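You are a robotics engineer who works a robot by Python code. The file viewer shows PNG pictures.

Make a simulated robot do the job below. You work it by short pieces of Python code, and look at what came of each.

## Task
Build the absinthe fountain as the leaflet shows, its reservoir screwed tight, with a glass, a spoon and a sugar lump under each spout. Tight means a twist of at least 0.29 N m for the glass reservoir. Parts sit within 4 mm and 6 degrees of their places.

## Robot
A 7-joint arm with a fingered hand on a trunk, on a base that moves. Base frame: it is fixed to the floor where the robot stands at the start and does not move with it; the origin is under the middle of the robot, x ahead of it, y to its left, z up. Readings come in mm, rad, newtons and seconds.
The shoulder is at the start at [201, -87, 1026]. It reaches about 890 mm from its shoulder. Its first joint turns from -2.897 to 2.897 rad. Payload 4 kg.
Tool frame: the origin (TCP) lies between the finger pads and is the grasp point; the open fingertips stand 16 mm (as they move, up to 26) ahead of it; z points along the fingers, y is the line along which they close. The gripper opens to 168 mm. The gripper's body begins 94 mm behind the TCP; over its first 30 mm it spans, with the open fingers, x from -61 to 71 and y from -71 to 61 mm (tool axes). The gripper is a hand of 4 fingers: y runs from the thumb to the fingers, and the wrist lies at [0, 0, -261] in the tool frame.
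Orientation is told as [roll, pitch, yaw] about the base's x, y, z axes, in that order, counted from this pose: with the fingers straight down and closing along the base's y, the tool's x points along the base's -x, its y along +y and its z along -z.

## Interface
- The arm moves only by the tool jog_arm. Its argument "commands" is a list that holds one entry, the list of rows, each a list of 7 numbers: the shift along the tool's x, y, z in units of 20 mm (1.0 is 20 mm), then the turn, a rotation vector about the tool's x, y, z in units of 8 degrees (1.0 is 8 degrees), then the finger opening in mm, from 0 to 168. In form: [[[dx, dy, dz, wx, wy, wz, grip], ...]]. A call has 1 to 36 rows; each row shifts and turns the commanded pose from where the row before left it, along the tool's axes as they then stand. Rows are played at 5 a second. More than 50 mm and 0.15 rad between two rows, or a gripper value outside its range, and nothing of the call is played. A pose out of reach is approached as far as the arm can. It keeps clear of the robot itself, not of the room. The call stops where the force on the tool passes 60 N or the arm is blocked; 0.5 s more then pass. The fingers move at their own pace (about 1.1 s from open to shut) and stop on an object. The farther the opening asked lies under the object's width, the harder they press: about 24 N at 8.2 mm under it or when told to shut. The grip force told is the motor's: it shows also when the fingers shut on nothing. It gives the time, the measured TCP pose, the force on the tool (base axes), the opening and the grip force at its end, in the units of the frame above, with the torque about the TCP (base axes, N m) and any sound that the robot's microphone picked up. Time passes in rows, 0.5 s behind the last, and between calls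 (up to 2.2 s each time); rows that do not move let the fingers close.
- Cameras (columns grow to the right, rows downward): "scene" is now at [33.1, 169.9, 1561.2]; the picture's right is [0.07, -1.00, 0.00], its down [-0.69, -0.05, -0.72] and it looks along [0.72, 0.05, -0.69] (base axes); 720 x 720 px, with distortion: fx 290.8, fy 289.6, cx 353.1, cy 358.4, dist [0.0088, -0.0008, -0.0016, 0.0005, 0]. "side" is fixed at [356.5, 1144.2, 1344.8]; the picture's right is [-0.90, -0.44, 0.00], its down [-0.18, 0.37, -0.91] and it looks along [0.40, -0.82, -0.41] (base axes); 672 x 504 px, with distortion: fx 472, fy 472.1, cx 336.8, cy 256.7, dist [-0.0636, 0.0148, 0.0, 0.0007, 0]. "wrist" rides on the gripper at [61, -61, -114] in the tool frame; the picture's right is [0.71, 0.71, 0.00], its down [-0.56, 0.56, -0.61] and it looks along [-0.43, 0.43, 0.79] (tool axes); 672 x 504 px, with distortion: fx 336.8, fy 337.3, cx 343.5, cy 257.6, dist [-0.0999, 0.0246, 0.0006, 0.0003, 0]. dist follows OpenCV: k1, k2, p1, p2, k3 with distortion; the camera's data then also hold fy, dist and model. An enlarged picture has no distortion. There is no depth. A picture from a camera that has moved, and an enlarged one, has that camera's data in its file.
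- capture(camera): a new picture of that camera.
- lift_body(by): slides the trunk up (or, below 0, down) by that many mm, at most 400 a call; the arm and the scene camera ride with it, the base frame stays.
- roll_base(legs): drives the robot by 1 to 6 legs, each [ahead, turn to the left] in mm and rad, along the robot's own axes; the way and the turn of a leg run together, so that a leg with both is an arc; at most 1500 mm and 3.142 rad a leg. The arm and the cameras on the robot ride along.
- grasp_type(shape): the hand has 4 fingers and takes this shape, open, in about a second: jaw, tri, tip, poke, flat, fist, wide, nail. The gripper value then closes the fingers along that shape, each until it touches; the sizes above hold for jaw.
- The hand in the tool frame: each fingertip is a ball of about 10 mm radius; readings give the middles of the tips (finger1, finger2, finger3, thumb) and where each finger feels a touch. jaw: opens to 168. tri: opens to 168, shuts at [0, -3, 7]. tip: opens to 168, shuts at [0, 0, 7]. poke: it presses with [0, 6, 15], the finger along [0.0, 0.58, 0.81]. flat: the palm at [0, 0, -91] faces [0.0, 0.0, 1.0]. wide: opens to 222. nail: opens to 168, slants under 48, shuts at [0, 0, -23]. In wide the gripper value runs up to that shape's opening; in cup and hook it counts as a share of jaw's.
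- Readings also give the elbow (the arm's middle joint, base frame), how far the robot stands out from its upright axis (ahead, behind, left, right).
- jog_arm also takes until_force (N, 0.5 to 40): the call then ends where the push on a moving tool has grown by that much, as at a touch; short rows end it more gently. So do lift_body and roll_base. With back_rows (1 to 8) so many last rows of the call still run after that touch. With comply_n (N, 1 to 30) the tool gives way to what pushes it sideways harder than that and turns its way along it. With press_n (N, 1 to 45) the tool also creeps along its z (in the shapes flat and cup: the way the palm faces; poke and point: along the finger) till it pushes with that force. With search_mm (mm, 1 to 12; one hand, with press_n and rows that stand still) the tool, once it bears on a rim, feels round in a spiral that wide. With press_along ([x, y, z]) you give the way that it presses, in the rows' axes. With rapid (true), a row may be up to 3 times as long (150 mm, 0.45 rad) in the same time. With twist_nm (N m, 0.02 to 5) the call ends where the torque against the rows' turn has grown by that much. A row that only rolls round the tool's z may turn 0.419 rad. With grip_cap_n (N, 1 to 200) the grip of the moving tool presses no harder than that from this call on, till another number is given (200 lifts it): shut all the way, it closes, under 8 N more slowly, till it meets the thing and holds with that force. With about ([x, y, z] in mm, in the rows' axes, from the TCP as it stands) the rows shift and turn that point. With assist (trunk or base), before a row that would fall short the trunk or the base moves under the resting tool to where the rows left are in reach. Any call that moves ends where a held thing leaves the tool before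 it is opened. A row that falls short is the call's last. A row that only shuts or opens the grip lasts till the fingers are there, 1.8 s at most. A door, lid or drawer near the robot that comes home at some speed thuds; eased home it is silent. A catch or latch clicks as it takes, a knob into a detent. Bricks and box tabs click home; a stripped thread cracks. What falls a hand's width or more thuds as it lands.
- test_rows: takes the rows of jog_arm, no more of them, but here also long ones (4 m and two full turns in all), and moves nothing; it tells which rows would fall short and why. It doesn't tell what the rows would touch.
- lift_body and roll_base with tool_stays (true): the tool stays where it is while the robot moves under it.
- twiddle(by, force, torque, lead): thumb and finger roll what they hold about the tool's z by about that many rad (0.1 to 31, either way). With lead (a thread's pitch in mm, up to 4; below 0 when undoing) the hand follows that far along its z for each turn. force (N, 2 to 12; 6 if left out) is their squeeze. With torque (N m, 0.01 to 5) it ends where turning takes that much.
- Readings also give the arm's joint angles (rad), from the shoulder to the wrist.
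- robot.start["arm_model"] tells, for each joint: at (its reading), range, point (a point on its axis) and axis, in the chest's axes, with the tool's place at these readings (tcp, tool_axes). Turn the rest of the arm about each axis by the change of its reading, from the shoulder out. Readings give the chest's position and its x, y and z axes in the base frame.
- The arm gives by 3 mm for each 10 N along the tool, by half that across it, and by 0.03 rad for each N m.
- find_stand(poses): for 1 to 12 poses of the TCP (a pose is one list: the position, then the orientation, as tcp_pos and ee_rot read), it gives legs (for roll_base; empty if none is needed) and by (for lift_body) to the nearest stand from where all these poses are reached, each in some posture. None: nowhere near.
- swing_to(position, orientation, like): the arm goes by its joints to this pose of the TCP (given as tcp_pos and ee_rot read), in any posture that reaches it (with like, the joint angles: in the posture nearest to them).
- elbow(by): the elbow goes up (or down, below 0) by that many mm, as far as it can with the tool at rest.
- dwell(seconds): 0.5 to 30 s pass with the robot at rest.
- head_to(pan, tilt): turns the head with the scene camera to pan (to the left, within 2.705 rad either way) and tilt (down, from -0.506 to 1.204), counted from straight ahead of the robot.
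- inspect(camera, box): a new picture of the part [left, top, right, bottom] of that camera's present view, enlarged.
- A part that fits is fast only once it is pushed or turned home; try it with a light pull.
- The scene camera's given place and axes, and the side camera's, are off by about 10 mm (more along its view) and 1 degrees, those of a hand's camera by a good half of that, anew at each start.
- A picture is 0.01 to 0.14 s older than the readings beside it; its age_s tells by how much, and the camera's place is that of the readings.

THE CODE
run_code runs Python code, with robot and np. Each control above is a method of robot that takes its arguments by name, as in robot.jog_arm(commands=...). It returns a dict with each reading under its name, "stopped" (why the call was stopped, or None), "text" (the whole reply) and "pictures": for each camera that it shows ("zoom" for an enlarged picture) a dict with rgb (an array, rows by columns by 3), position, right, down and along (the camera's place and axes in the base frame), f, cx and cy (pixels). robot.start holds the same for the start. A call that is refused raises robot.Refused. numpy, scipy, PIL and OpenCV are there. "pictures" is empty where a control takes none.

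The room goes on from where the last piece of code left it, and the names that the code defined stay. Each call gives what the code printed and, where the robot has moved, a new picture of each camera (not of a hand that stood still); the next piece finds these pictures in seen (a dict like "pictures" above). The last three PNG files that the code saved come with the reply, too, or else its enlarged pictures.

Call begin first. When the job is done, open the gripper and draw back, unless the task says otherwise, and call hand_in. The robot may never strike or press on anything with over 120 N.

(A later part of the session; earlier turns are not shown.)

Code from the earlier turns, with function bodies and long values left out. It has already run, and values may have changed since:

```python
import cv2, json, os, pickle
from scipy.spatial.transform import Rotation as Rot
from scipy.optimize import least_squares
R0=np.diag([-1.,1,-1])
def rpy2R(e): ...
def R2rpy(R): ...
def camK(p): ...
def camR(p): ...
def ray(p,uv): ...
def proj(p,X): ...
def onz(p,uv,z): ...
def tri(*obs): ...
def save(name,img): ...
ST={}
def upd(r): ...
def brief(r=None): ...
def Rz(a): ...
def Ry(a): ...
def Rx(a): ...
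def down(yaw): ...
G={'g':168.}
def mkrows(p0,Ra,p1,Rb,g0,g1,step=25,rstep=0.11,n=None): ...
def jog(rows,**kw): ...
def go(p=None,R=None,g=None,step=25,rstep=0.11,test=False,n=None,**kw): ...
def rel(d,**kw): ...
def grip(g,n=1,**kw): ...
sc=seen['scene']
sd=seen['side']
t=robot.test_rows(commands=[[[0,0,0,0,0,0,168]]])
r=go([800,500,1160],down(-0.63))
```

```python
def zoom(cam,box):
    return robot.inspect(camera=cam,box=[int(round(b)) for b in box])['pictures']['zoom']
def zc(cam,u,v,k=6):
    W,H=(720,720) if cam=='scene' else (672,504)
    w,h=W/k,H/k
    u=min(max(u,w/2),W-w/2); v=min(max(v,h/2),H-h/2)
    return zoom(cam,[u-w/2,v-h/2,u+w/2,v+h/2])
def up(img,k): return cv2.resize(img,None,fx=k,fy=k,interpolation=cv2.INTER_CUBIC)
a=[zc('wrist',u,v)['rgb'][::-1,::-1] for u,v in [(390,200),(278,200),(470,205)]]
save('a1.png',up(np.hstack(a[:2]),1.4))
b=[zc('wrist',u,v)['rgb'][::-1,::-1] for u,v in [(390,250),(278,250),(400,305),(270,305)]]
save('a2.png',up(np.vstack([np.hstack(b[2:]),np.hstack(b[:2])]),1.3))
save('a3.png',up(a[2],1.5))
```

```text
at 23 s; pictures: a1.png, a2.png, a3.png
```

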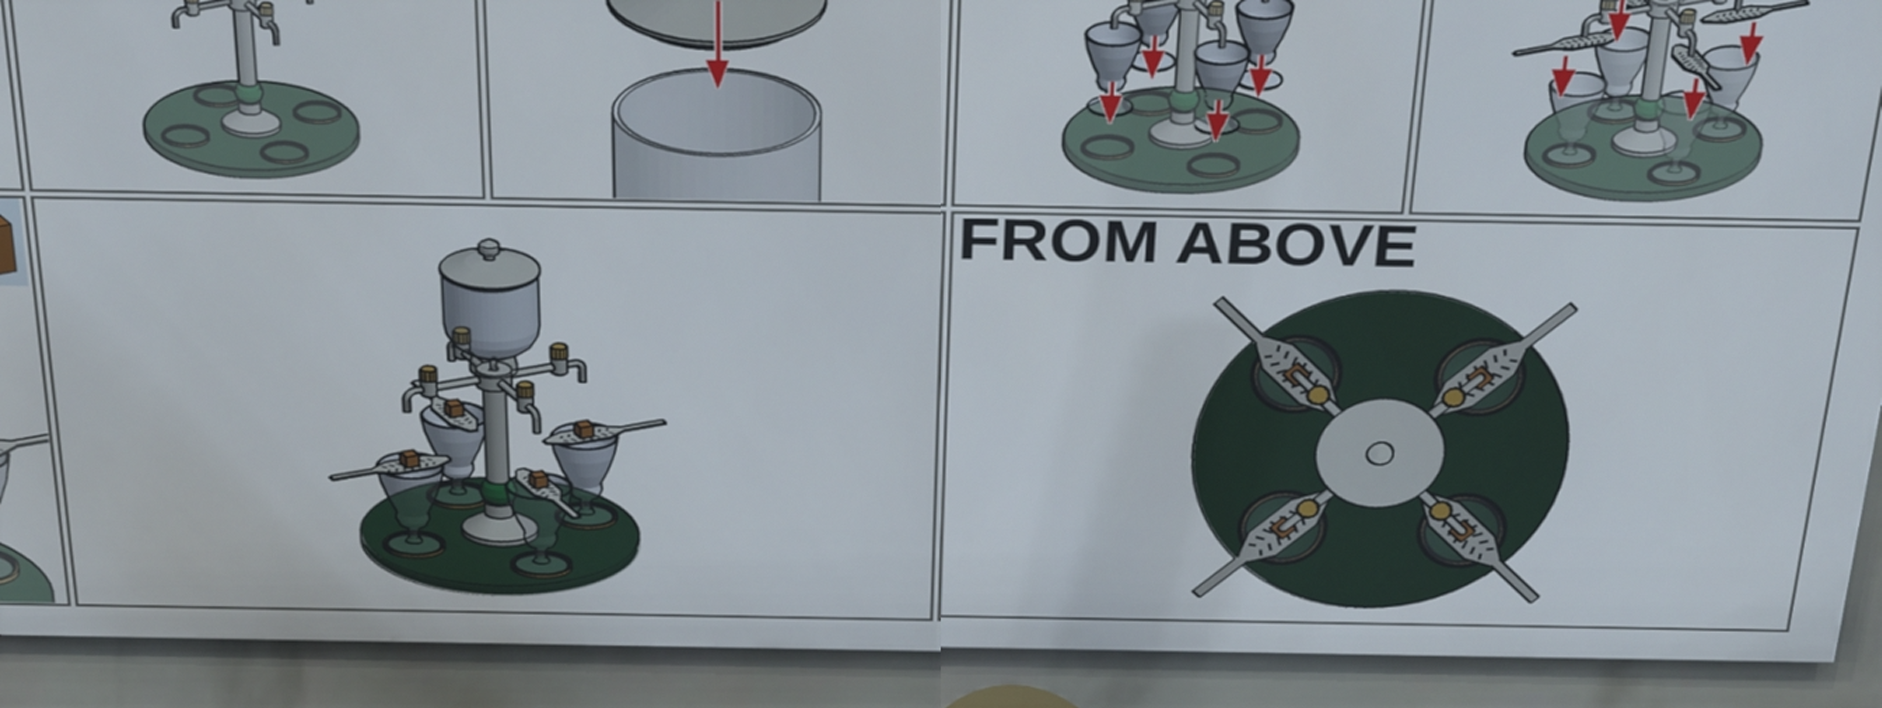

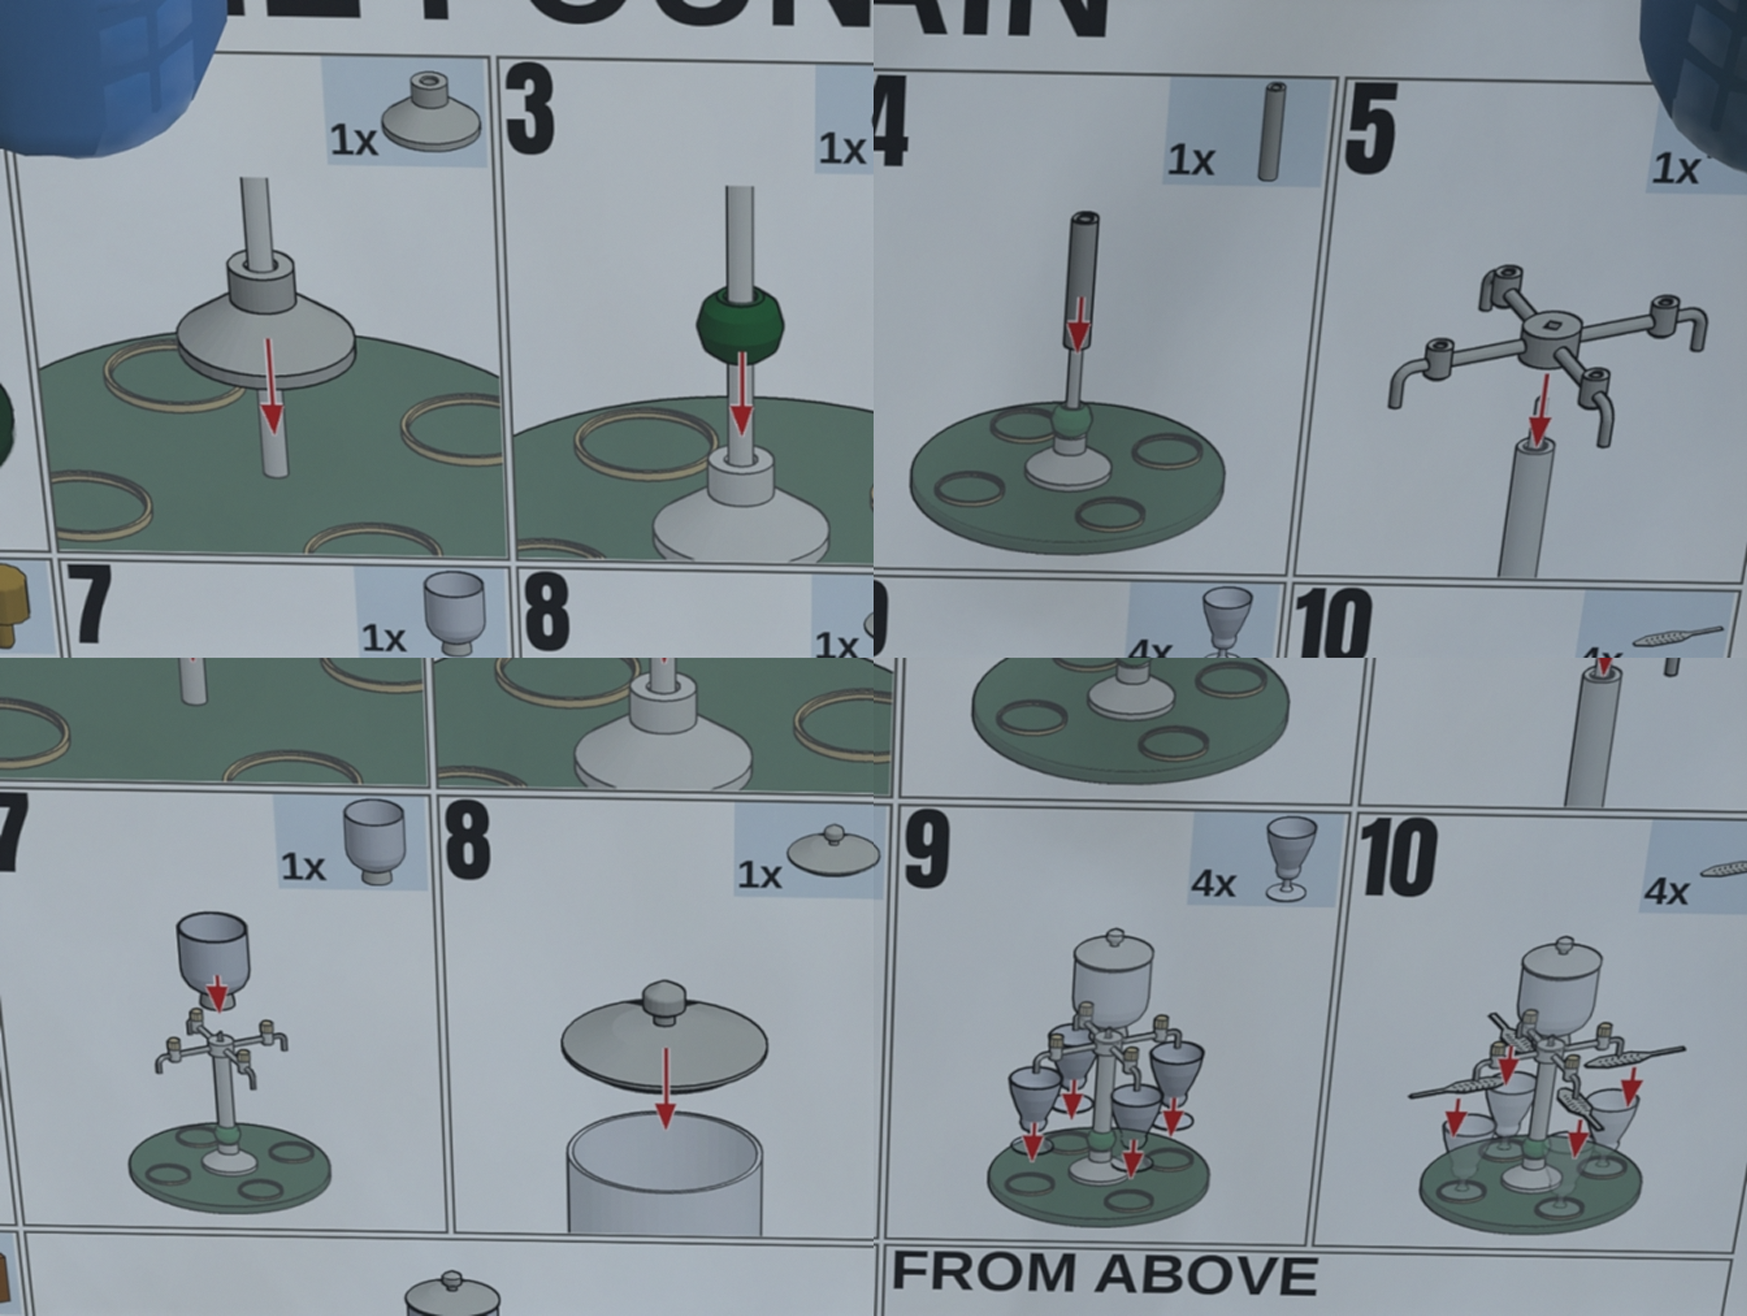

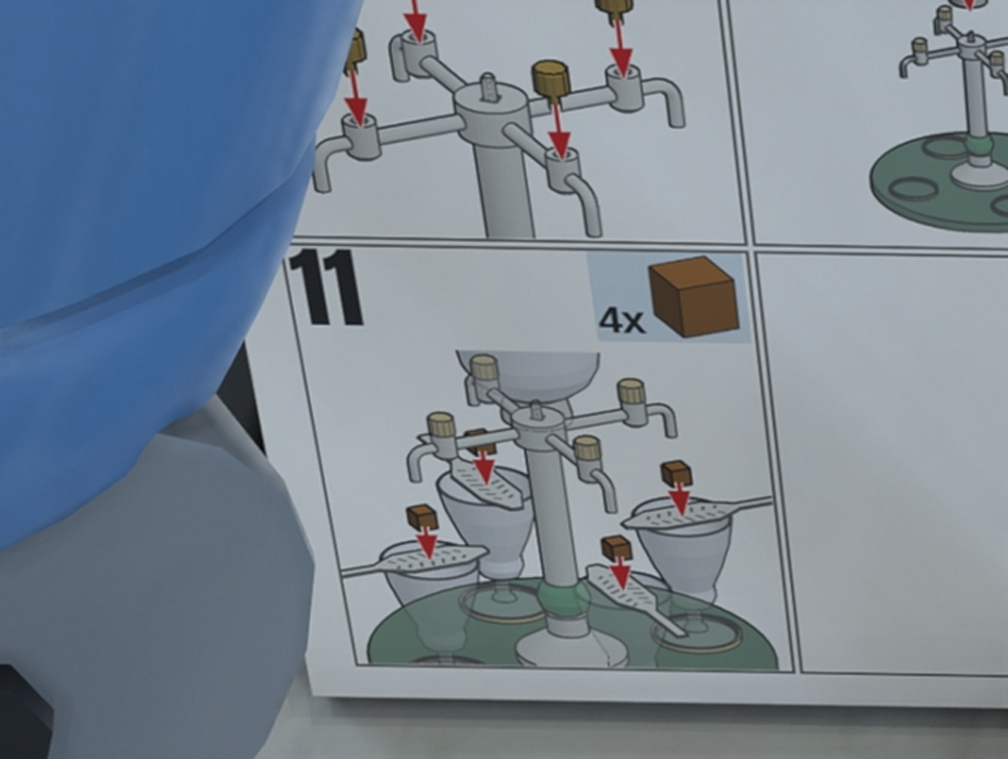

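```python
AM=robot.start['arm_model']
def fk(q,chest=None,cax=None):
    chest=np.array(ST['chest position'] if chest is None else chest,float); C=np.array(ST['chest axes'] if cax is None else cax,float).T
    Rm=np.eye(3);t=np.zeros(3);pts=[];axs=[]
    for i in range(7):
        a=np.array(AM['axis'][i]);a=a/np.linalg.norm(a);p=np.array(AM['point'][i])
        pts.append(C@(Rm@p+t)+chest);axs.append(C@Rm@a)
        Ri=Rot.from_rotvec(a*(q[i]-AM['at'][i])).as_matrix()
        t=t+Rm@(p-Ri@p);Rm=Rm@Ri
    return C@(Rm@np.array(AM['tcp'])+t)+chest, C@Rm@np.array(AM['tool_axes']).T, np.array(pts), np.array(axs)
f=fk(ST['joint angles']); print(f[0],ST['p'],R2rpy(f[1]),ST['ee_rot'])
CP=np.array([61,-61,-114.]); 
CAL=[]
def snap(box=None):
    upd(robot.dwell(seconds=0.5))
    z=zoom('wrist',box or [140,20,490,282.5])
    z['tp']=ST['p'].copy(); z['tR']=ST['R'].copy(); z['q']=list(ST['joint angles'])
    return z
CAL.append(snap([180,110,500,350]))
P=np.array([766,241,767.])
def viewpose(P,R,dist,uv=(325,160)):
    d=np.array([(uv[0]-343.5)/337,(uv[1]-257.6)/337,1]);d/=np.linalg.norm(d)
    Rc=np.array([[0.707,0.707,0],[-0.558,0.558,-0.615],[-0.435,0.435,0.789]]).T
    return P-R@(Rc@d)*dist-R@CP
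for yaw in [-0.6,-1.1,-1.6,-2.1,-2.6,-3.1,-3.6,-2.35,-1.0,-0.1,0.4,0.9,1.3]:
    R=down(yaw); p=viewpose(P,R,520)
    r=go(p,R,rstep=0.14)
    if r['stopped']: break
    CAL.append(snap()); brief()
```

```text
[ 800.11  498.86 1159.74] [ 800.4  499.1 1159.4] [-0.    0.   -0.63] [0.001, 0.003, -0.631]
  err [-1.2  -3.54 -1.32] [-0.002, 0.003, 0.004]
t 27.2 tcp [ 657.4  251.7 1136.5] rot [0.003, -0.001, -0.604] F [-0.7  0.8  0. ] M [-0.01, -0.01, 0.0] w 167.7 gf 0.0 q [1.01, -1.43, 0.13, 1.44, -0.76, 1.57, 0.36] 
  err [1.32 3.41 0.58] [0.001, -0.003, -0.004]
t 29.1 tcp [ 672.   297.1 1134.7] rot [-0.002, -0.001, -1.095] F [-0.1  0.4  0.4] M [0.0, -0.01, 0.0] w 167.7 gf 0.1 q [0.82, -1.37, 0.14, 1.43, -0.44, 1.57, 0.66] 
t 31.0 tcp [ 711.9  336.1 1134.6] rot [-0.001, -0.004, -1.6] F [0.2 0.2 1.2] M [0.0, 0.01, 0.01] w 167.7 gf 0.1 q [0.59, -1.18, 0.2, 1.36, -0.12, 1.59, 0.89] 
t 32.7 tcp [ 767.7  352.5 1134.5] rot [0.001, 0.003, -2.1] F [0.6 0.3 0. ] M [-0.01, 0.0, 0.02] w 167.7 gf 0.1 q [0.42, -0.93, 0.3, 1.22, 0.01, 1.61, 1.18] 
  err [ 3.2  -1.78  0.78] [0.005, -0.001, 0.001]
t 34.4 tcp [ 815.1  339.3 1134.6] rot [0.004, -0.003, -2.599] F [-0.3 -0.9  0.4] M [0.03, 0.02, 0.01] w 167.7 gf 0.1 q [0.3, -0.69, 0.41, 1.07, -0.03, 1.67, 1.59] 
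t 36.1 tcp [ 860.2  300.  1135.5] rot [-0.009, 0.004, -3.105] F [ 0.  -0.9 -0.5] M [0.03, 0.04, 0.02] w 167.7 gf 0.0 q [0.28, -0.53, 0.5, 0.93, 0.05, 1.71, 1.89] 
t 37.7 tcp [ 875.4  248.9 1137.1] rot [0.004, -0.004, 2.686] F [0.4 1.  0.9] M [0.01, 0.01, 0.02] w 167.7 gf 0.1 q [0.26, -0.38, 0.5, 0.92, -0.0, 1.73, 2.3] 
t 40.5 tcp [ 793.2  347.5 1136.4] rot [0.004, -0.002, -2.347] F [0.  0.2 0. ] M [0.02, -0.01, -0.01] w 167.7 gf 0.0 q [0.3, -0.73, 0.33, 1.17, -0.05, 1.64, 1.4] 
  err [-0.71  0.05  3.08] [-0.006, 0.002, 0.0]
t 43.6 tcp [ 668.3  290.2 1132.3] rot [0.004, 0.004, -1.001] F [0.1 1.  0.7] M [-0.01, -0.05, -0.01] w 167.7 gf 0.0 q [0.91, -1.42, 0.18, 1.39, -0.63, 1.57, 0.72] 
t 46.0 tcp [ 665.8  196.1 1137. ] rot [-0.002, -0.001, -0.105] F [-0.2 -0.1 -0.3] M [0.01, 0.03, 0.02] w 167.7 gf 0.1 q [1.0, -1.2, 0.13, 1.44, -1.23, 1.57, 0.11] 
  err [0.86 3.43 0.78] [0.002, 0.003, -0.002]
t 47.8 tcp [ 700.1  149.2 1134.3] rot [-0.004, -0.002, 0.402] F [-0.5  0.4 -0.1] M [0.0, 0.0, -0.01] w 167.7 gf 0.1 q [1.03, -1.06, 0.18, 1.38, -1.25, 1.57, -0.54] 
  err [-1.61 -3.81 -1.22] [-0.005, -0.005, 0.002]
t 49.7 tcp [ 751.8  136.7 1137. ] rot [0.004, -0.001, 0.897] F [ 0.4  0.2 -0.4] M [0.01, 0.0, 0.03] w 167.7 gf 0.0 q [0.6, -0.41, 0.12, 1.46, -1.17, 1.57, -1.34] 
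  err [-0.27  1.65  2.58] [0.0, -0.002, -0.002]
t 51.3 tcp [ 795.2  132.7 1133.5] rot [0.002, 0.001, 1.302] F [ 0.   0.4 -0.7] M [0.04, -0.02, 0.02] w 167.7 gf 0.1 q [0.35, -0.08, 0.16, 1.42, -0.88, 1.57, -2.11]
at 51 s; pictures: scene, wrist, side, 072_zoom.png, 075_zoom.png, 078_zoom.png
```

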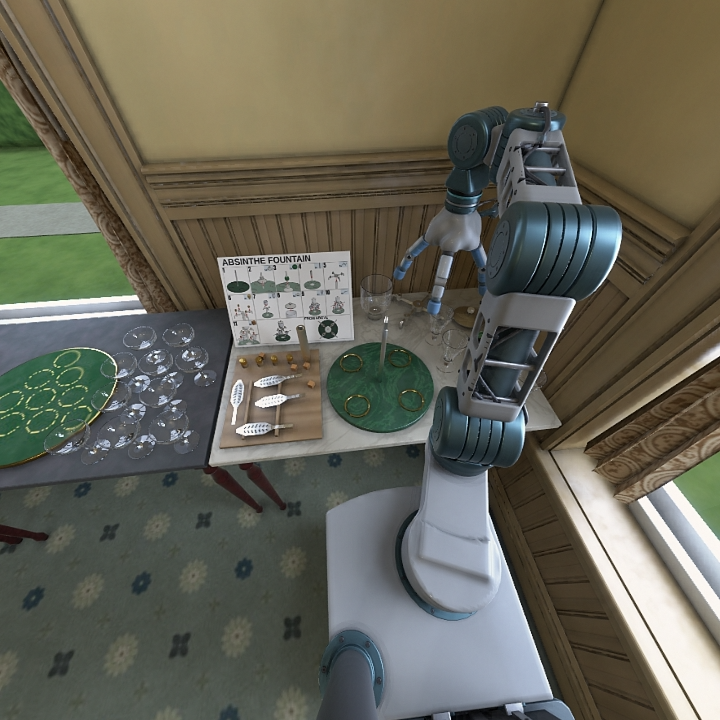

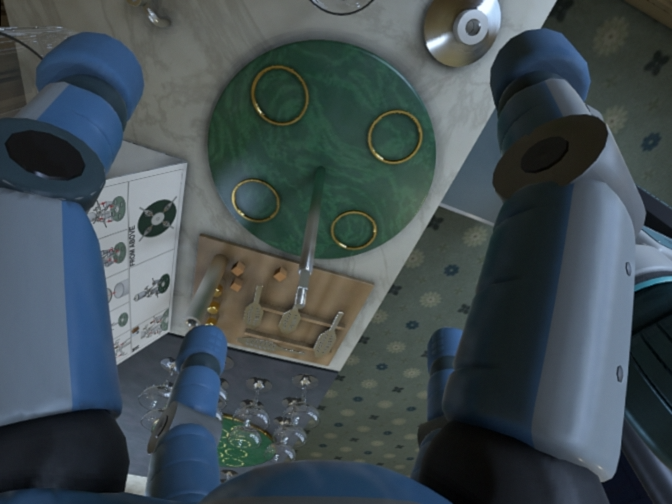

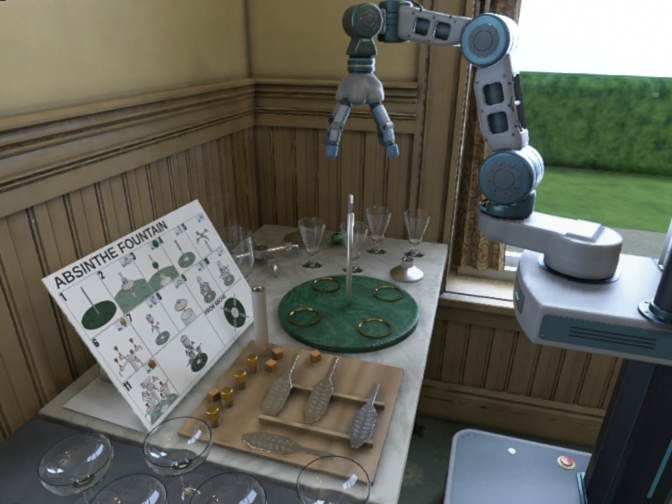

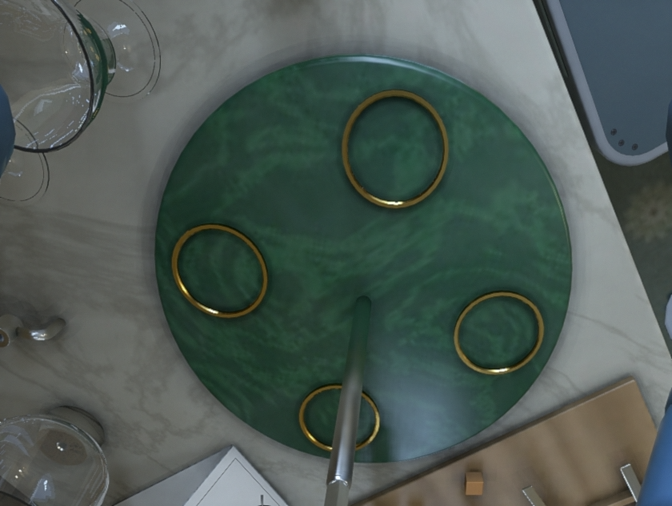

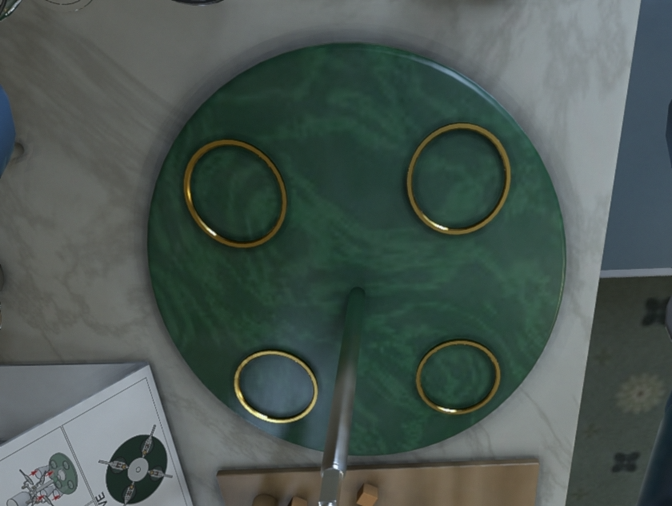

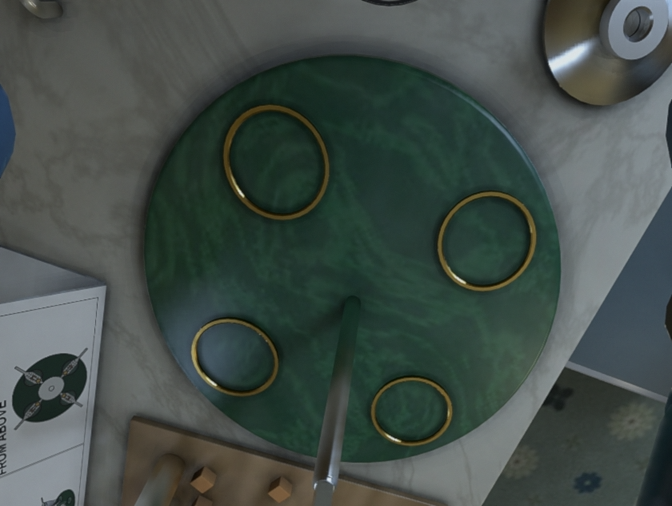

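```python
CMD={'p':ST['p'].copy(),'R':ST['R'].copy()}
def tiltR(yaw,a,b):
    # a: about camera-right axis, b: about the other diagonal
    return down(yaw)@Rot.from_rotvec(a*np.array([.707,.707,0])+b*np.array([-.707,.707,0])).as_matrix()
for yaw,a,b in [(0.8,0.4,0),(0.0,0.4,0.0),(-0.8,0.45,0),(-0.8,0.1,0.35),(-0.8,0.1,-0.35),(-1.6,0.3,0.3),(-2.4,-0.15,-0.3),(-2.4,0.3,0.3)]:
    R=tiltR(yaw,a,b); p=viewpose(P,R,560)
    print(p,R[:,2], R@np.array([-0.435,0.435,0.789]))
    t=go(p,R,test=True)
```

```text
[ 735.85  286.61 1187.76] [ 0.01 -0.39 -0.92] [-0.    0.26 -0.97]
would fall short: row 7 (row 7: joint 6 at its end (1 is at the shoulder); short by 10.0 mm and 0.035 rad; no clear posture reaches the last pose from here; it does with the base 100.0 mm ahead and 0.0 to the left; it does with the tool turned by [0.175, 0.175, -0.07] rad about the base axes; with assist the robot looks for a place from which the rows are in reach)
fingertips at the last pose, as now bent (base frame): [[669.0, 222.0, 1208.0], [667.0, 343.0, 1157.0], [799.0, 345.0, 1157.0], [801.0, 224.0, 1209.0]]
[ 777.71  294.41 1187.76] [-0.28 -0.28 -0.92] [ 0.18  0.18 -0.97]
would fall short: row 10, 11, 12, 13 (row 10: joint 6 at its end (1 is at the shoulder); short by 6.0 mm and 0.052 rad; no clear posture reaches the last pose from here; it does with the tool turned by [0.192, -0.192, 0.0] rad about the base axes; with assist the robot looks for a place from which the rows are in reach)
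fingertips at the last pose, as now bent (base frame): [[685.0, 296.0, 1208.0], [770.0, 382.0, 1157.0], [863.0, 289.0, 1157.0], [778.0, 203.0, 1208.0]]
[ 833.44  269.5  1184.93] [-0.43  0.01 -0.9 ] [ 0.21 -0.   -0.98]
would fall short: row 11, 12, 13, 14, 15, 16, 17, 18, 19, 20 (row 11: joint 6 at its end (1 is at the shoulder); short by 5.0 mm and 0.07 rad; no clear posture reaches the last pose from here; it does with the base 600.0 mm ahead and 0.0 to the left; it does with the tool turned by [0.332, -0.367, -0.157] rad about the base axes; with assist the robot looks for a place from which the rows are in reach)
fingertips at the last pose, as now bent (base frame): [[770.0, 336.0, 1209.0], [889.0, 335.0, 1152.0], [887.0, 203.0, 1152.0], [769.0, 205.0, 1209.0]]
[ 683.7   129.   1167.89] [-0.09  0.34 -0.93] [ 0.54  0.27 -0.8 ]
every row is in reach
fingertips at the last pose, as now bent (base frame): [[618.0, 193.0, 1192.0], [749.0, 193.0, 1179.0], [745.0, 70.0, 1134.0], [614.0, 69.0, 1147.0]]
[ 686.8   410.76 1147.71] [-0.1  -0.34 -0.93] [ 0.53 -0.29 -0.8 ]
every row is in reach
fingertips at the last pose, as now bent (base frame): [[619.0, 472.0, 1126.0], [750.0, 468.0, 1114.0], [750.0, 344.0, 1159.0], [619.0, 348.0, 1172.0]]
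[ 698.99  173.28 1180.46] [ 0.01  0.41 -0.91] [ 0.43 -0.08 -0.9 ]
every row is in reach
fingertips at the last pose, as now bent (base frame): [[700.0, 261.0, 1214.0], [791.0, 173.0, 1176.0], [695.0, 91.0, 1138.0], [605.0, 179.0, 1176.0]]
[ 918.53  413.57 1123.35] [-0.3  -0.13 -0.94] [-0.25 -0.71 -0.65]
would fall short: row 5, 6, 7, 8, 9, 10, 11, 12, 13, 14, 15, 16, 17, 18, 19, 20, 21, 22, 23, 24 (row 5: joint 6, 7 at its end (1 is at the shoulder); short by 11.0 mm and 0.122 rad; no clear posture reaches the last pose from here; it does with the base 200.0 mm ahead and 0.0 to the left; it does with the tool turned by [0.349, -0.384, -0.052] rad about the base axes; with assist the robot looks for a place from which the rows are in reach)
fingertips at the last pose, as now bent (base frame): [[978.0, 474.0, 1089.0], [976.0, 344.0, 1109.0], [850.0, 352.0, 1147.0], [853.0, 482.0, 1128.0]]
[ 670.73  241.89 1180.46] [ 0.3   0.28 -0.91] [ 0.24 -0.37 -0.9 ]
would fall short: row 19, 20, 21, 22, 23, 24 (row 19: joint 5, 7 at its end (1 is at the shoulder); short by 4.0 mm and 0.087 rad; another posture of the arm reaches the last pose; with assist the robot looks for a place from which the rows are in reach)
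fingertips at the last pose, as now bent (base frame): [[734.0, 301.0, 1214.0], [734.0, 175.0, 1176.0], [609.0, 186.0, 1137.0], [608.0, 312.0, 1176.0]]
at 51 s; pictures: scene, wrist, side
```

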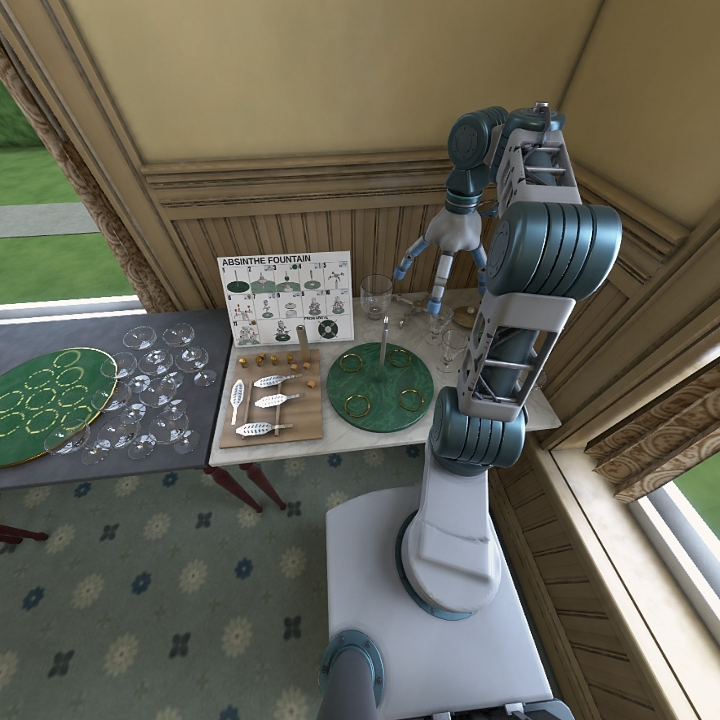

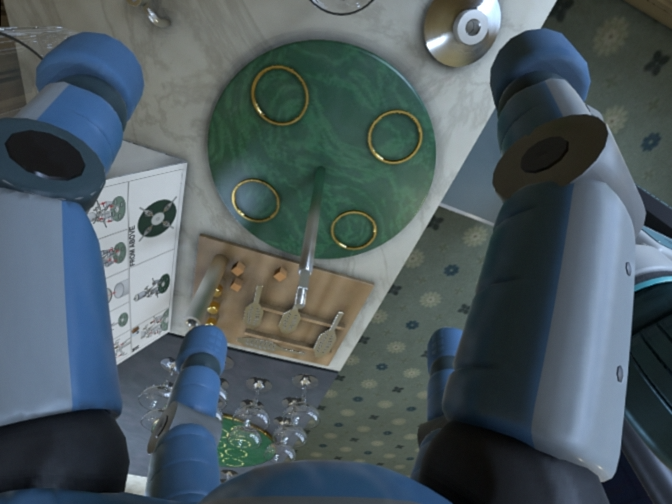

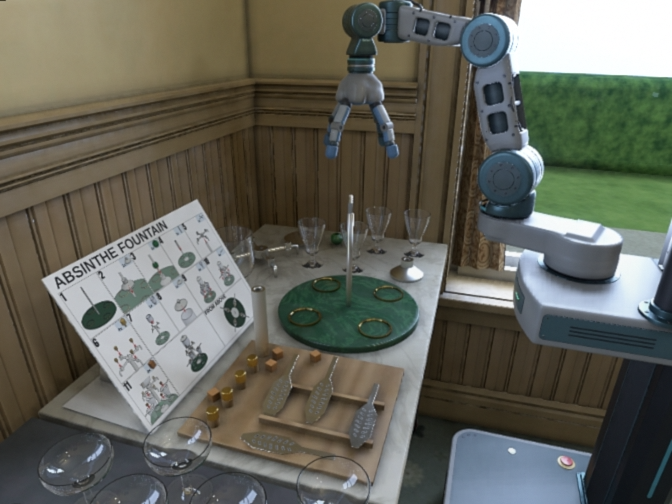

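```python
class Short(Exception): pass
def apply_rows(p,R,rows):
    p=p.copy();R=R.copy()
    for w in rows:
        p=p+R@(np.array(w[:3])*20); R=R@Rot.from_rotvec(np.array(w[3:6])*np.radians(8)).as_matrix()
    return p,R
def sync(): CMD['p']=ST['p'].copy(); CMD['R']=ST['R'].copy()
def jog(rows,**kw):
    for i in range(0,len(rows),36):
        rr=rows[i:i+36]
        r=upd(robot.jog_arm(commands=[rr],**kw))
        G['g']=rr[-1][6]
        CMD['p'],CMD['R']=apply_rows(CMD['p'],CMD['R'],rr)
        if r['stopped'] or any(k in kw for k in('press_n','comply_n','about')):
            sync()
        if r['stopped']: print('STOPPED',r['stopped']); break
    return r
def reach(p,R,p0=None,Ra=None,verbose=True):
    rows=mkrows(CMD['p'],CMD['R'],np.array(p,float),R,G['g'],G['g'],40,0.14)
    if len(rows)>36: rows=mkrows(CMD['p'],CMD['R'],np.array(p,float),R,G['g'],G['g'],n=36)
    t=robot.test_rows(commands=[rows])['text']
    ok=t.startswith('every row')
    if not ok and verbose: print(t.split('\n')[0])
    return ok
def go(p=None,R=None,g=None,step=25,rstep=0.12,n=None,check=True,fine=0,**kw):
    # the aim is tracked in CMD; TGT is where the tool should be
    p=CMD['p'].copy() if p is None else np.array(p,float); R=CMD['R'].copy() if R is None else R
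    g=G['g'] if g is None else g
    if check and not reach(p,R): raise Short('out of reach')
    rows=mkrows(CMD['p'],CMD['R'],p,R,g,g,step,rstep,n)
    r=jog(rows,**kw)
    if r['stopped']: return r
    for i in range(fine):
        e=p-ST['p']; er=Rot.from_matrix(R@ST['R'].T).as_rotvec()
        if np.linalg.norm(e)<0.45 and np.linalg.norm(er)<0.004: break
        k=0.75
        r=jog(mkrows(CMD['p'],CMD['R'],CMD['p']+k*e,Rot.from_rotvec(k*er).as_matrix()@CMD['R'],g,g,n=1)+[[0,0,0,0,0,0,g]])
    e=p-ST['p']; er=Rot.from_matrix(R@ST['R'].T).as_rotvec()
    if np.linalg.norm(e)>(2.5 if not fine else 0.7) or np.linalg.norm(er)>0.02: print('  err',e,np.round(er,3).tolist())
    return r
def rel(d,**kw): return go(CMD['p']+np.array(d,float),**kw)
sync()
for yaw,a,b in [(0.8,0.25,0),(0.8,-0.3,0),(0.0,-0.3,0.2),(-0.8,0.1,0.35),(-0.8,0.1,-0.35),(-1.6,0.3,0.3),(-2.2,0.45,0.1),(-2.8,0.45,0.1)]:
    R=tiltR(yaw,a,b); p=viewpose(P,R,560); p[2]=max(p[2],1150)
    if reach(p,R):
        r=go(p,R,rstep=0.14); 
        if r['stopped']: break
        CAL.append(snap()); brief()
```

```text
err [ 4.17  1.53 -1.88] [0.003, 0.002, -0.002]
t 53.4 tcp [ 732.6  221.6 1191.7] rot [-0.181, 0.18, 0.789] F [ 0.1  0.9 -0.6] M [-0.01, -0.03, 0.02] w 167.7 gf 0.0 q [0.12, -0.22, 0.04, 1.37, -0.85, 1.9, -1.28] 
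  err [ 2.56 -0.61 -1.9 ] [0.024, -0.001, 0.006]
t 56.5 tcp [ 737.1    5.7 1151.7] rot [0.198, -0.191, 0.774] F [-0.5 -0.3 -0.7] M [0.02, -0.01, 0.01] w 167.7 gf 0.1 q [1.68, -1.53, 0.7, 0.54, 0.71, 2.0, -3.03] 
  err [ 4.21  1.28 -0.4 ] [0.0, 0.001, 0.001]
t 58.9 tcp [ 628.2   39.9 1150.4] rot [0.355, -0.07, -0.01] F [-0.2 -0.4 -0.6] M [0.01, 0.03, 0.03] w 167.7 gf 0.1 q [2.18, -2.08, 0.54, 0.82, 1.27, 1.94, -2.76] 
t 61.2 tcp [ 682.8  127.8 1169.4] rot [0.184, 0.313, -0.771] F [-0.4  0.2  0.8] M [0.0, -0.01, 0.0] w 167.7 gf 0.1 q [1.49, -1.65, 0.43, 0.94, 1.13, 1.97, -1.55] 
  err [ 0.7   2.46 -0.7 ] [0.001, -0.0, 0.001]
t 64.5 tcp [ 686.2  408.5 1150.4] rot [-0.322, -0.176, -0.773] F [ 0.4 -0.5 -0.2] M [-0.02, 0.01, -0.02] w 167.7 gf 0.1 q [-0.01, -0.67, 0.38, 1.11, -0.38, 2.01, 0.43] 
t 67.5 tcp [ 697.4  172.3 1182. ] rot [0.002, 0.424, -1.594] F [-0.9 -0.7 -0.2] M [0.0, -0.01, 0.01] w 167.7 gf 0.1 q [0.22, -0.07, -0.07, 1.57, 1.45, 2.0, -1.41] 
  err [ 7.96  1.12 -0.07] [0.021, 0.025, -0.051]
t 69.5 tcp [ 755.9  171.6 1185.7] rot [-0.226, 0.386, -2.186] F [-0.4  0.4  0.2] M [-0.02, 0.0, 0.01] w 167.7 gf 0.0 q [0.44, -0.39, 0.16, 1.28, 1.47, 2.01, -0.76] 
  err [ 8.52  3.42 -1.67] [0.019, 0.018, -0.053]
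t 71.5 tcp [ 717.5  181.6 1187.3] rot [-0.231, 0.389, -2.786] F [-0.3 -0.4  0. ] M [-0.01, 0.0, -0.03] w 167.7 gf 0.1 q [-0.79, 1.36, 0.26, 1.14, 1.48, 2.01, -0.68]
at 71 s; pictures: scene, wrist, side, 118_zoom.png, 123_zoom.png, 128_zoom.png
```

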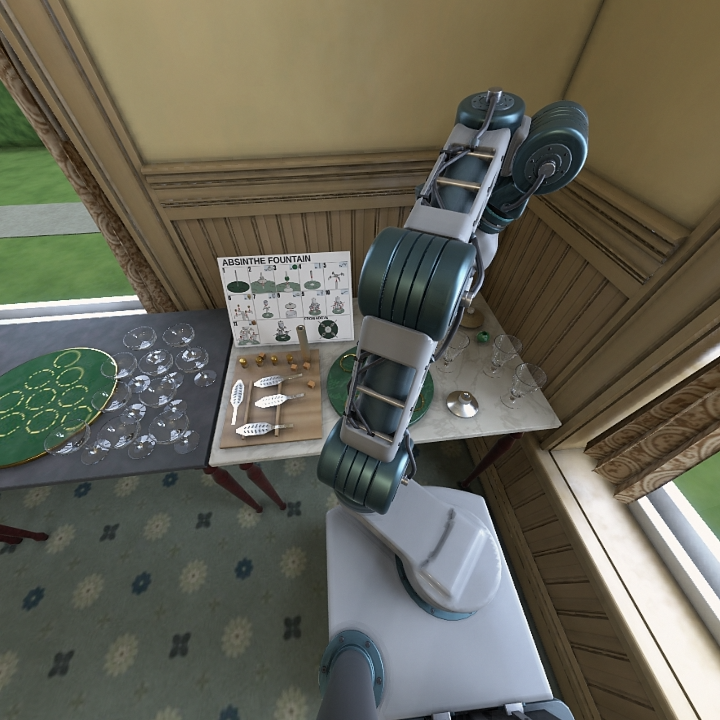

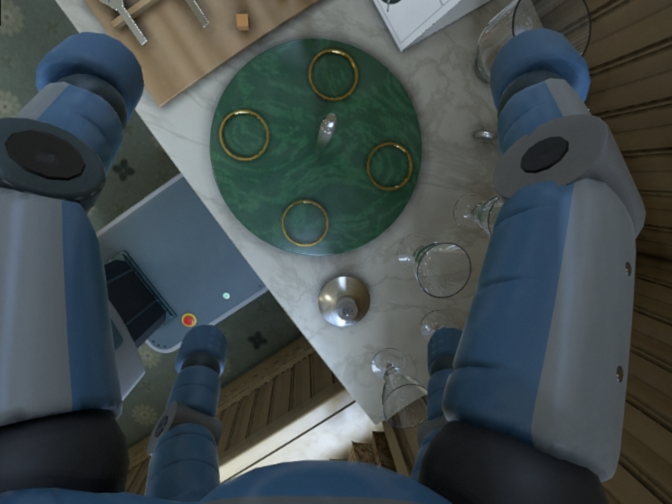

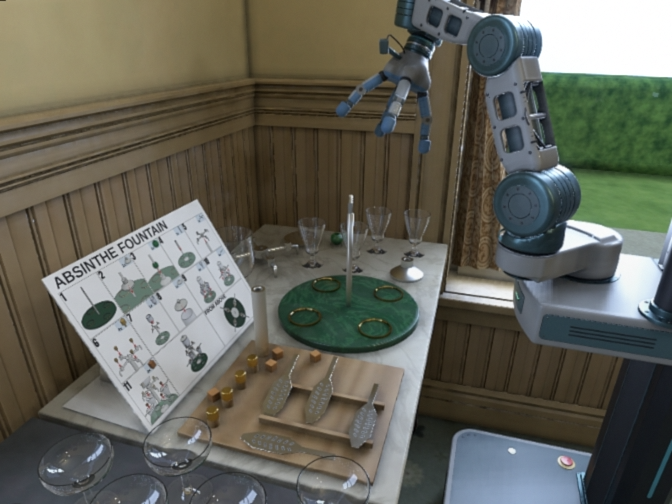

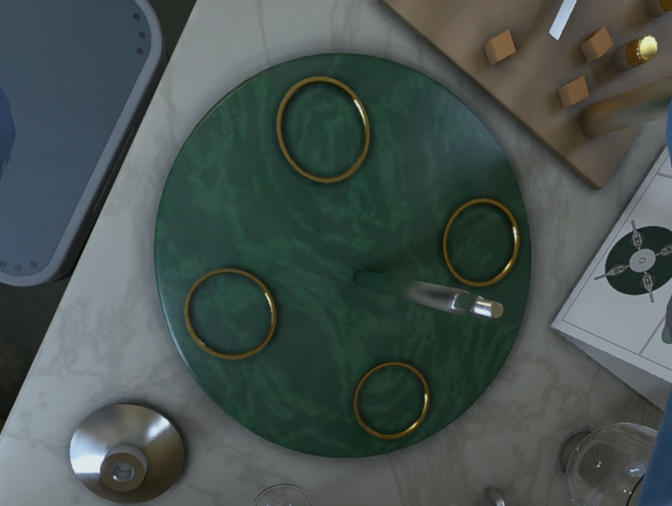

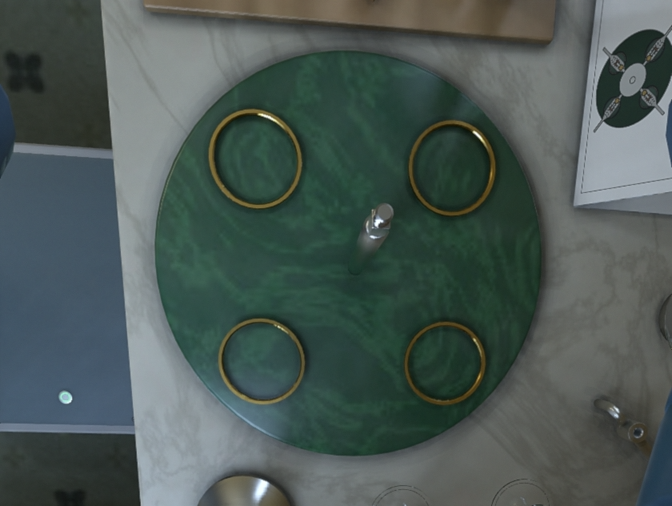

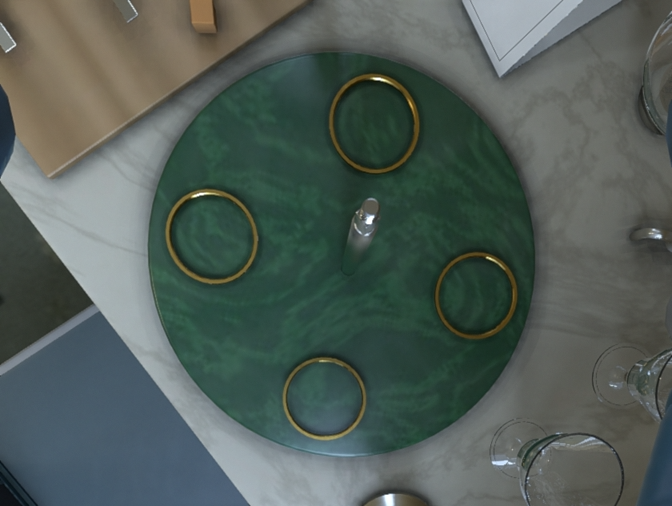

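```python
# nominal hand-eye from readings
Rs=[c['tR'].T@camR(c) for c in CAL]; ts=[c['tR'].T@(np.array(c['position'])-c['tp']) for c in CAL]
print(np.mean(ts,0),np.std(ts,0)); RC0=Rot.from_matrix(Rs).mean().as_matrix(); TC0=np.mean(ts,0); print(np.round(RC0,4), np.std([Rot.from_matrix(RC0.T@r).as_rotvec() for r in Rs],0)*1000)
def rectify(c,z,x0,x1,y0,y1,res):
    xs=np.arange(x1,x0,-res); ys=np.arange(y1,y0,-res)
    YY,XX=np.meshgrid(ys,xs)
    Xc=(np.stack([XX,YY,np.full_like(XX,z)],-1)-np.array(c['position']))@camR(c)
    K,d=camK(c)
    if np.any(d):
        uv=cv2.projectPoints(Xc.reshape(-1,3),np.zeros(3),np.zeros(3),K,d)[0].reshape(XX.shape+(2,)); u,v=uv[...,0],uv[...,1]
    else:
        u=K[0,0]*Xc[...,0]/Xc[...,2]+K[0,2]; v=K[1,1]*Xc[...,1]/Xc[...,2]+K[1,2]
    return cv2.remap(np.asarray(c['rgb']).astype(np.uint8),u.astype(np.float32),v.astype(np.float32),cv2.INTER_CUBIC)
res=0.8; X0,X1,Y0,Y1=566.,966.,41.,441.
RI=[rectify(c,767.,X0,X1,Y0,Y1,res) for c in CAL[1:]]
save('a1.png',np.vstack([np.hstack([cv2.resize(x,(250,250)) for x in RI[i*7:i*7+7]]) for i in range(3)]))
print(len(RI),CAL[1]['f'],CAL[1]['cx'],CAL[1]['cy'],CAL[1]['rgb'].shape, CAL[1].keys())
```

```text
[  60.67  -60.9  -113.99] [0.75 1.07 0.84]
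[[ 0.71 -0.56 -0.43]
 [ 0.71  0.56  0.43]
 [ 0.   -0.61  0.79]] [1.41 1.24 1.29]
21 600.3 393.2 459.6 (506, 672, 3) dict_keys(['position', 'right', 'down', 'along', 'f', 'cx', 'cy', 'age_s', 'rgb', 'tp', 'tR', 'q'])
at 71 s; pictures: a1.png
```

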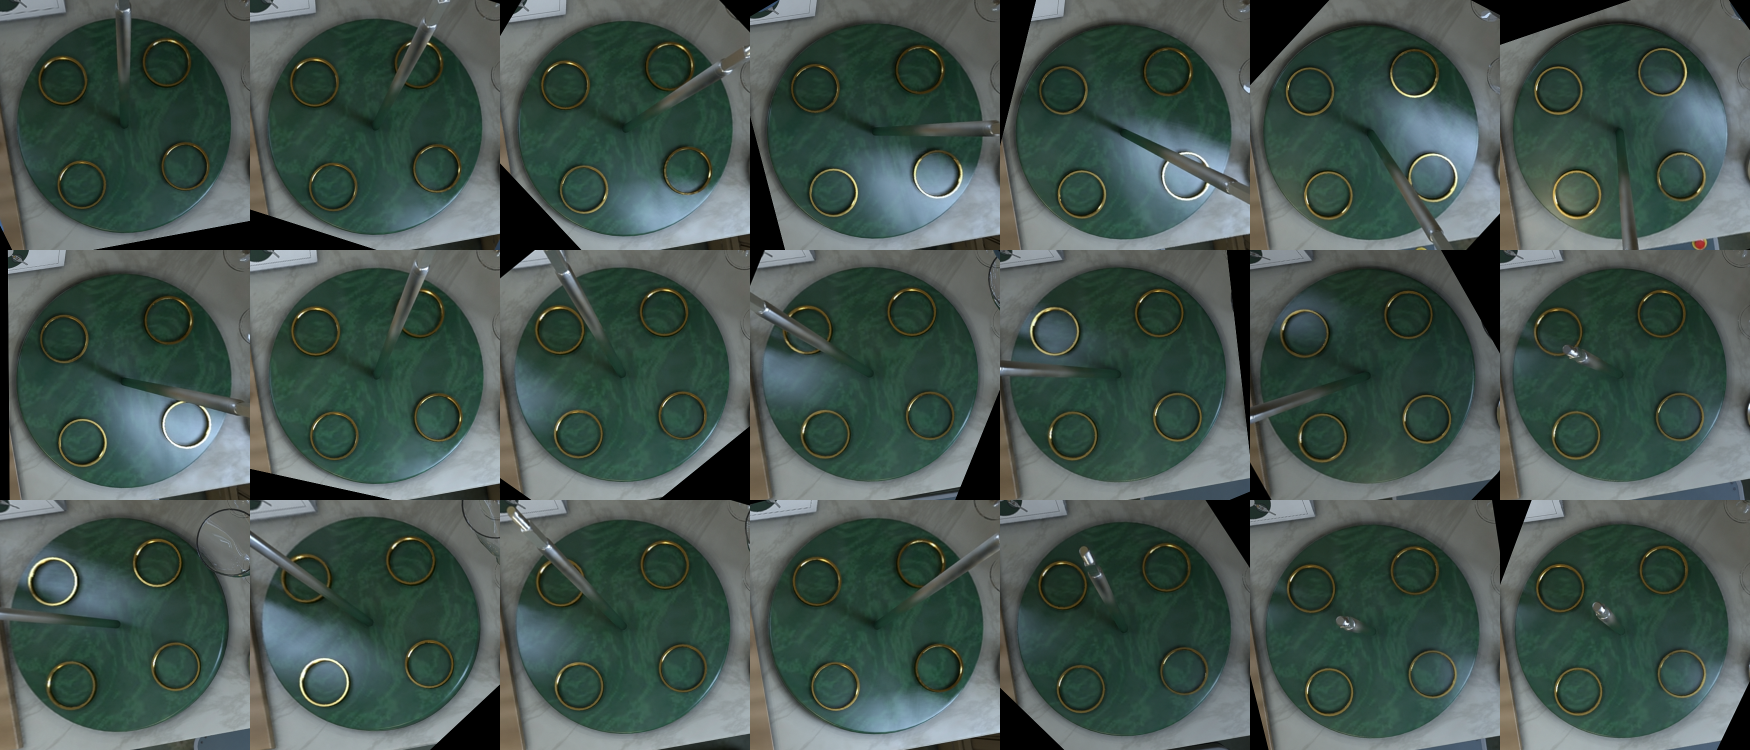

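```python
def feat(im):
    im=im.astype(np.float32); g=im[...,1]-0.5*(im[...,0]+im[...,2])*0.8
    return cv2.GaussianBlur(g,(0,0),1.0)-cv2.GaussianBlur(g,(0,0),6)
FI=[feat(x) for x in RI]
ref=19
def px2w(u,v): return np.array([X1-v*res,Y1-u*res,767.])
pts=[]
rings0=[np.array(x) for x in [(863,172),(700,144),(672,308),(835,335)]]
refim=RI[ref].astype(int)
gold=(refim[...,0]>refim[...,1]-5)
for u in range(40,470,14):
    for v in range(40,470,14):
        w=px2w(u,v)
        if np.linalg.norm(w[:2]-[762,243])>150: continue
        if gold[v-17:v+18,u-17:u+18].any(): continue
        pts.append((u,v))
print(len(pts))
OBS=[]
h=13;s=22
for i,F in enumerate(FI):
    L=[]
    for k,(u,v) in enumerate(pts):
        T=FI[ref][v-h:v+h+1,u-h:u+h+1]; S=F[v-h-s:v+h+s+1,u-h-s:u+h+s+1]
        if S.shape!=(2*(h+s)+1,)*2: continue
        m=cv2.matchTemplate(S,T,cv2.TM_CCOEFF_NORMED); _,mx,_,(a,b)=cv2.minMaxLoc(m)
        if mx<0.75 or a in(0,2*s) or b in(0,2*s): continue
        da=0.5*(m[b,a-1]-m[b,a+1])/(m[b,a-1]-2*m[b,a]+m[b,a+1]); db=0.5*(m[b-1,a]-m[b+1,a])/(m[b-1,a]-2*m[b,a]+m[b+1,a])
        L.append((k,u+a+da-s,v+b+db-s))
    L=np.array(L)
    H,inl=cv2.findHomography(np.array([pts[int(k)] for k in L[:,0]],float),L[:,1:],cv2.RANSAC,0.8)
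    L=L[inl[:,0]>0]
    uv=proj(CAL[i+1],[px2w(a,b) for _,a,b in L])
    OBS.append((L[:,0].astype(int),uv))
print([len(o[0]) for o in OBS])
from scipy.sparse import lil_matrix
def BA(poses,sp=0.4,sr=0.001):
    n=len(poses);m=len(pts)
    x0=np.concatenate([np.zeros(6),[767.,0,0],np.zeros(6*n),np.array([px2w(*p)[:2] for p in pts]).ravel()])
    def fun(x):
        dR=Rot.from_rotvec(x[:3]/1000).as_matrix(); tc=TC0+x[3:6]
        XY=x[9+6*n:].reshape(-1,2); Z=x[6]+(XY-[766,241])@x[7:9]/1000
        X=np.c_[XY,Z]; out=[]
        for i,(p,R) in enumerate(poses):
            d=x[9+6*i:15+6*i]
            R2=Rot.from_rotvec(d[3:]/1000).as_matrix()@R; p2=p+d[:3]
            Rc=R2@RC0@dR; pc=p2+R2@tc; c=CAL[i+1]
            k,uv=OBS[i]; Xc=(X[k]-pc)@Rc
            out.append(((c['f']*Xc[:,:2]/Xc[:,2:]+[c['cx'],c['cy']]-uv)/0.4).ravel())
            out.append(d[:3]/sp); out.append(d[3:]/1000/sr)
        out.append(x[7:9]/1.0)
        return np.concatenate(out)
    s=least_squares(fun,x0,loss='soft_l1',max_nfev=25)
    x=s.x; D=x[9:9+6*n].reshape(-1,6)
    cov=np.linalg.pinv(s.jac.T@s.jac)
    print('cost',round(s.cost),'he',x[:6],'sd',np.sqrt(np.diag(cov))[:7],'plane',x[6:9],'pose resid',D.std(0))
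    return x
pa=[(c['tp'],c['tR']) for c in CAL[1:]]
pb=[(np.array(c['position'])-camR(c)@RC0.T@TC0,camR(c)@RC0.T) for c in CAL[1:]]
xa=BA(pa); xb=BA(pb)
```

```text
315
[221, 225, 228, 213, 221, 203, 204, 225, 248, 244, 241, 240, 217, 251, 227, 235, 239, 222, 223, 315, 263]
cost 1191 he [ 6.74 -8.85 -7.72  4.61 10.82  4.68] sd [0.42 1.   1.28 0.89 0.64 2.74 0.73] plane [776.58   0.18  -0.79] pose resid [0.7  0.51 0.49 1.01 0.74 1.04]
cost 1188 he [ 6.59 -8.41 -7.97  3.95 10.62  6.84] sd [0.39 1.04 1.37 1.   0.72 3.08 0.65] plane [775.61  -0.08  -0.22] pose resid [0.48 0.38 0.61 0.88 0.66 0.94]
at 71 s; pictures: none, as the robot has not moved
```

```python
QR=np.array(AM['range'])
def ik(p,R,q0,chest=None,cax=None,w=None,qref=None):
    qref=np.array(q0 if qref is None else qref,float); w=np.ones(7)*1.0 if w is None else np.array(w)
    def f(q):
        a,b,_,_=fk(q,chest,cax)
        return np.r_[a-p,Rot.from_matrix(b@R.T).as_rotvec()*300,(q-qref)*w*0.3]
    s=least_squares(f,np.clip(q0,QR[:,0]+1e-3,QR[:,1]-1e-3),bounds=(QR[:,0],QR[:,1]))
    return s.x,np.linalg.norm(s.fun[:6])
def swing(p,R,like=None):
    kw=dict(position=[float(x) for x in p],orientation=[float(x) for x in R2rpy(R)])
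    if like is not None: kw['like']=[float(x) for x in like]
    r=upd(robot.swing_to(**kw)); CMD['p']=np.array(p,float);CMD['R']=R.copy()
    if r['stopped']: print('STOPPED',r['stopped']); sync()
    return r
def shape(s):
    r=upd(robot.grasp_type(shape=s)); G['g']=168. if s!='wide' else 222.; return r
p=np.array([720,330,1170.]); R=down(-0.63)
q,e=ik(p,R,[0,0,0.3,1.2,0,1.6,0],w=[1,1,0,0,10,0,0]); print(q,e)
r=swing(p,R,q); brief()
ims=[]
for s,g in [('jaw',30),('jaw',0),('tri',20),('tip',20),('nail',40),('nail',10)]:
    if ST['shape']!=s: shape(s)
    r=grip(g); print(s,g,r['grip_width'],r['fingertips'])
    uv=proj(r['pictures']['side'],ST['p']+[0,0,70])
    ims.append(np.hstack([zc('side',*uv,k=3)['rgb'][:504],r['pictures']['wrist']['rgb']]))
save('a1.png',np.vstack(ims[:3])); save('a2.png',np.vstack(ims[3:]))
```

```text
[-0.17 -0.11 -0.08  1.56  0.    1.65 -0.5 ] 0.0002155335222869418
t 74.4 tcp [ 719.1  329.4 1168.1] rot [-0.002, 0.004, -0.628] F [ 0.3  0.1 -0.2] M [0.05, 0.01, -0.02] w 167.7 gf 0.1 q [-0.19, -0.08, -0.08, 1.56, 0.01, 1.66, -0.52] 
jaw 30 30.8 [[22.7, -0.4, 5.7], [-0.4, 23.1, 5.6], [-23.4, -0.2, 6.2], [-0.4, -24.0, 6.0]]
Traceback (most recent call last):
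  File "code14", line 25, in <module>
    uv=proj(r['pictures']['side'],ST['p']+[0,0,70])
            ~~~~~~~~~~~~~^^^^^^^^
KeyError: 'side'
at 77 s; pictures: scene, wrist, side
```

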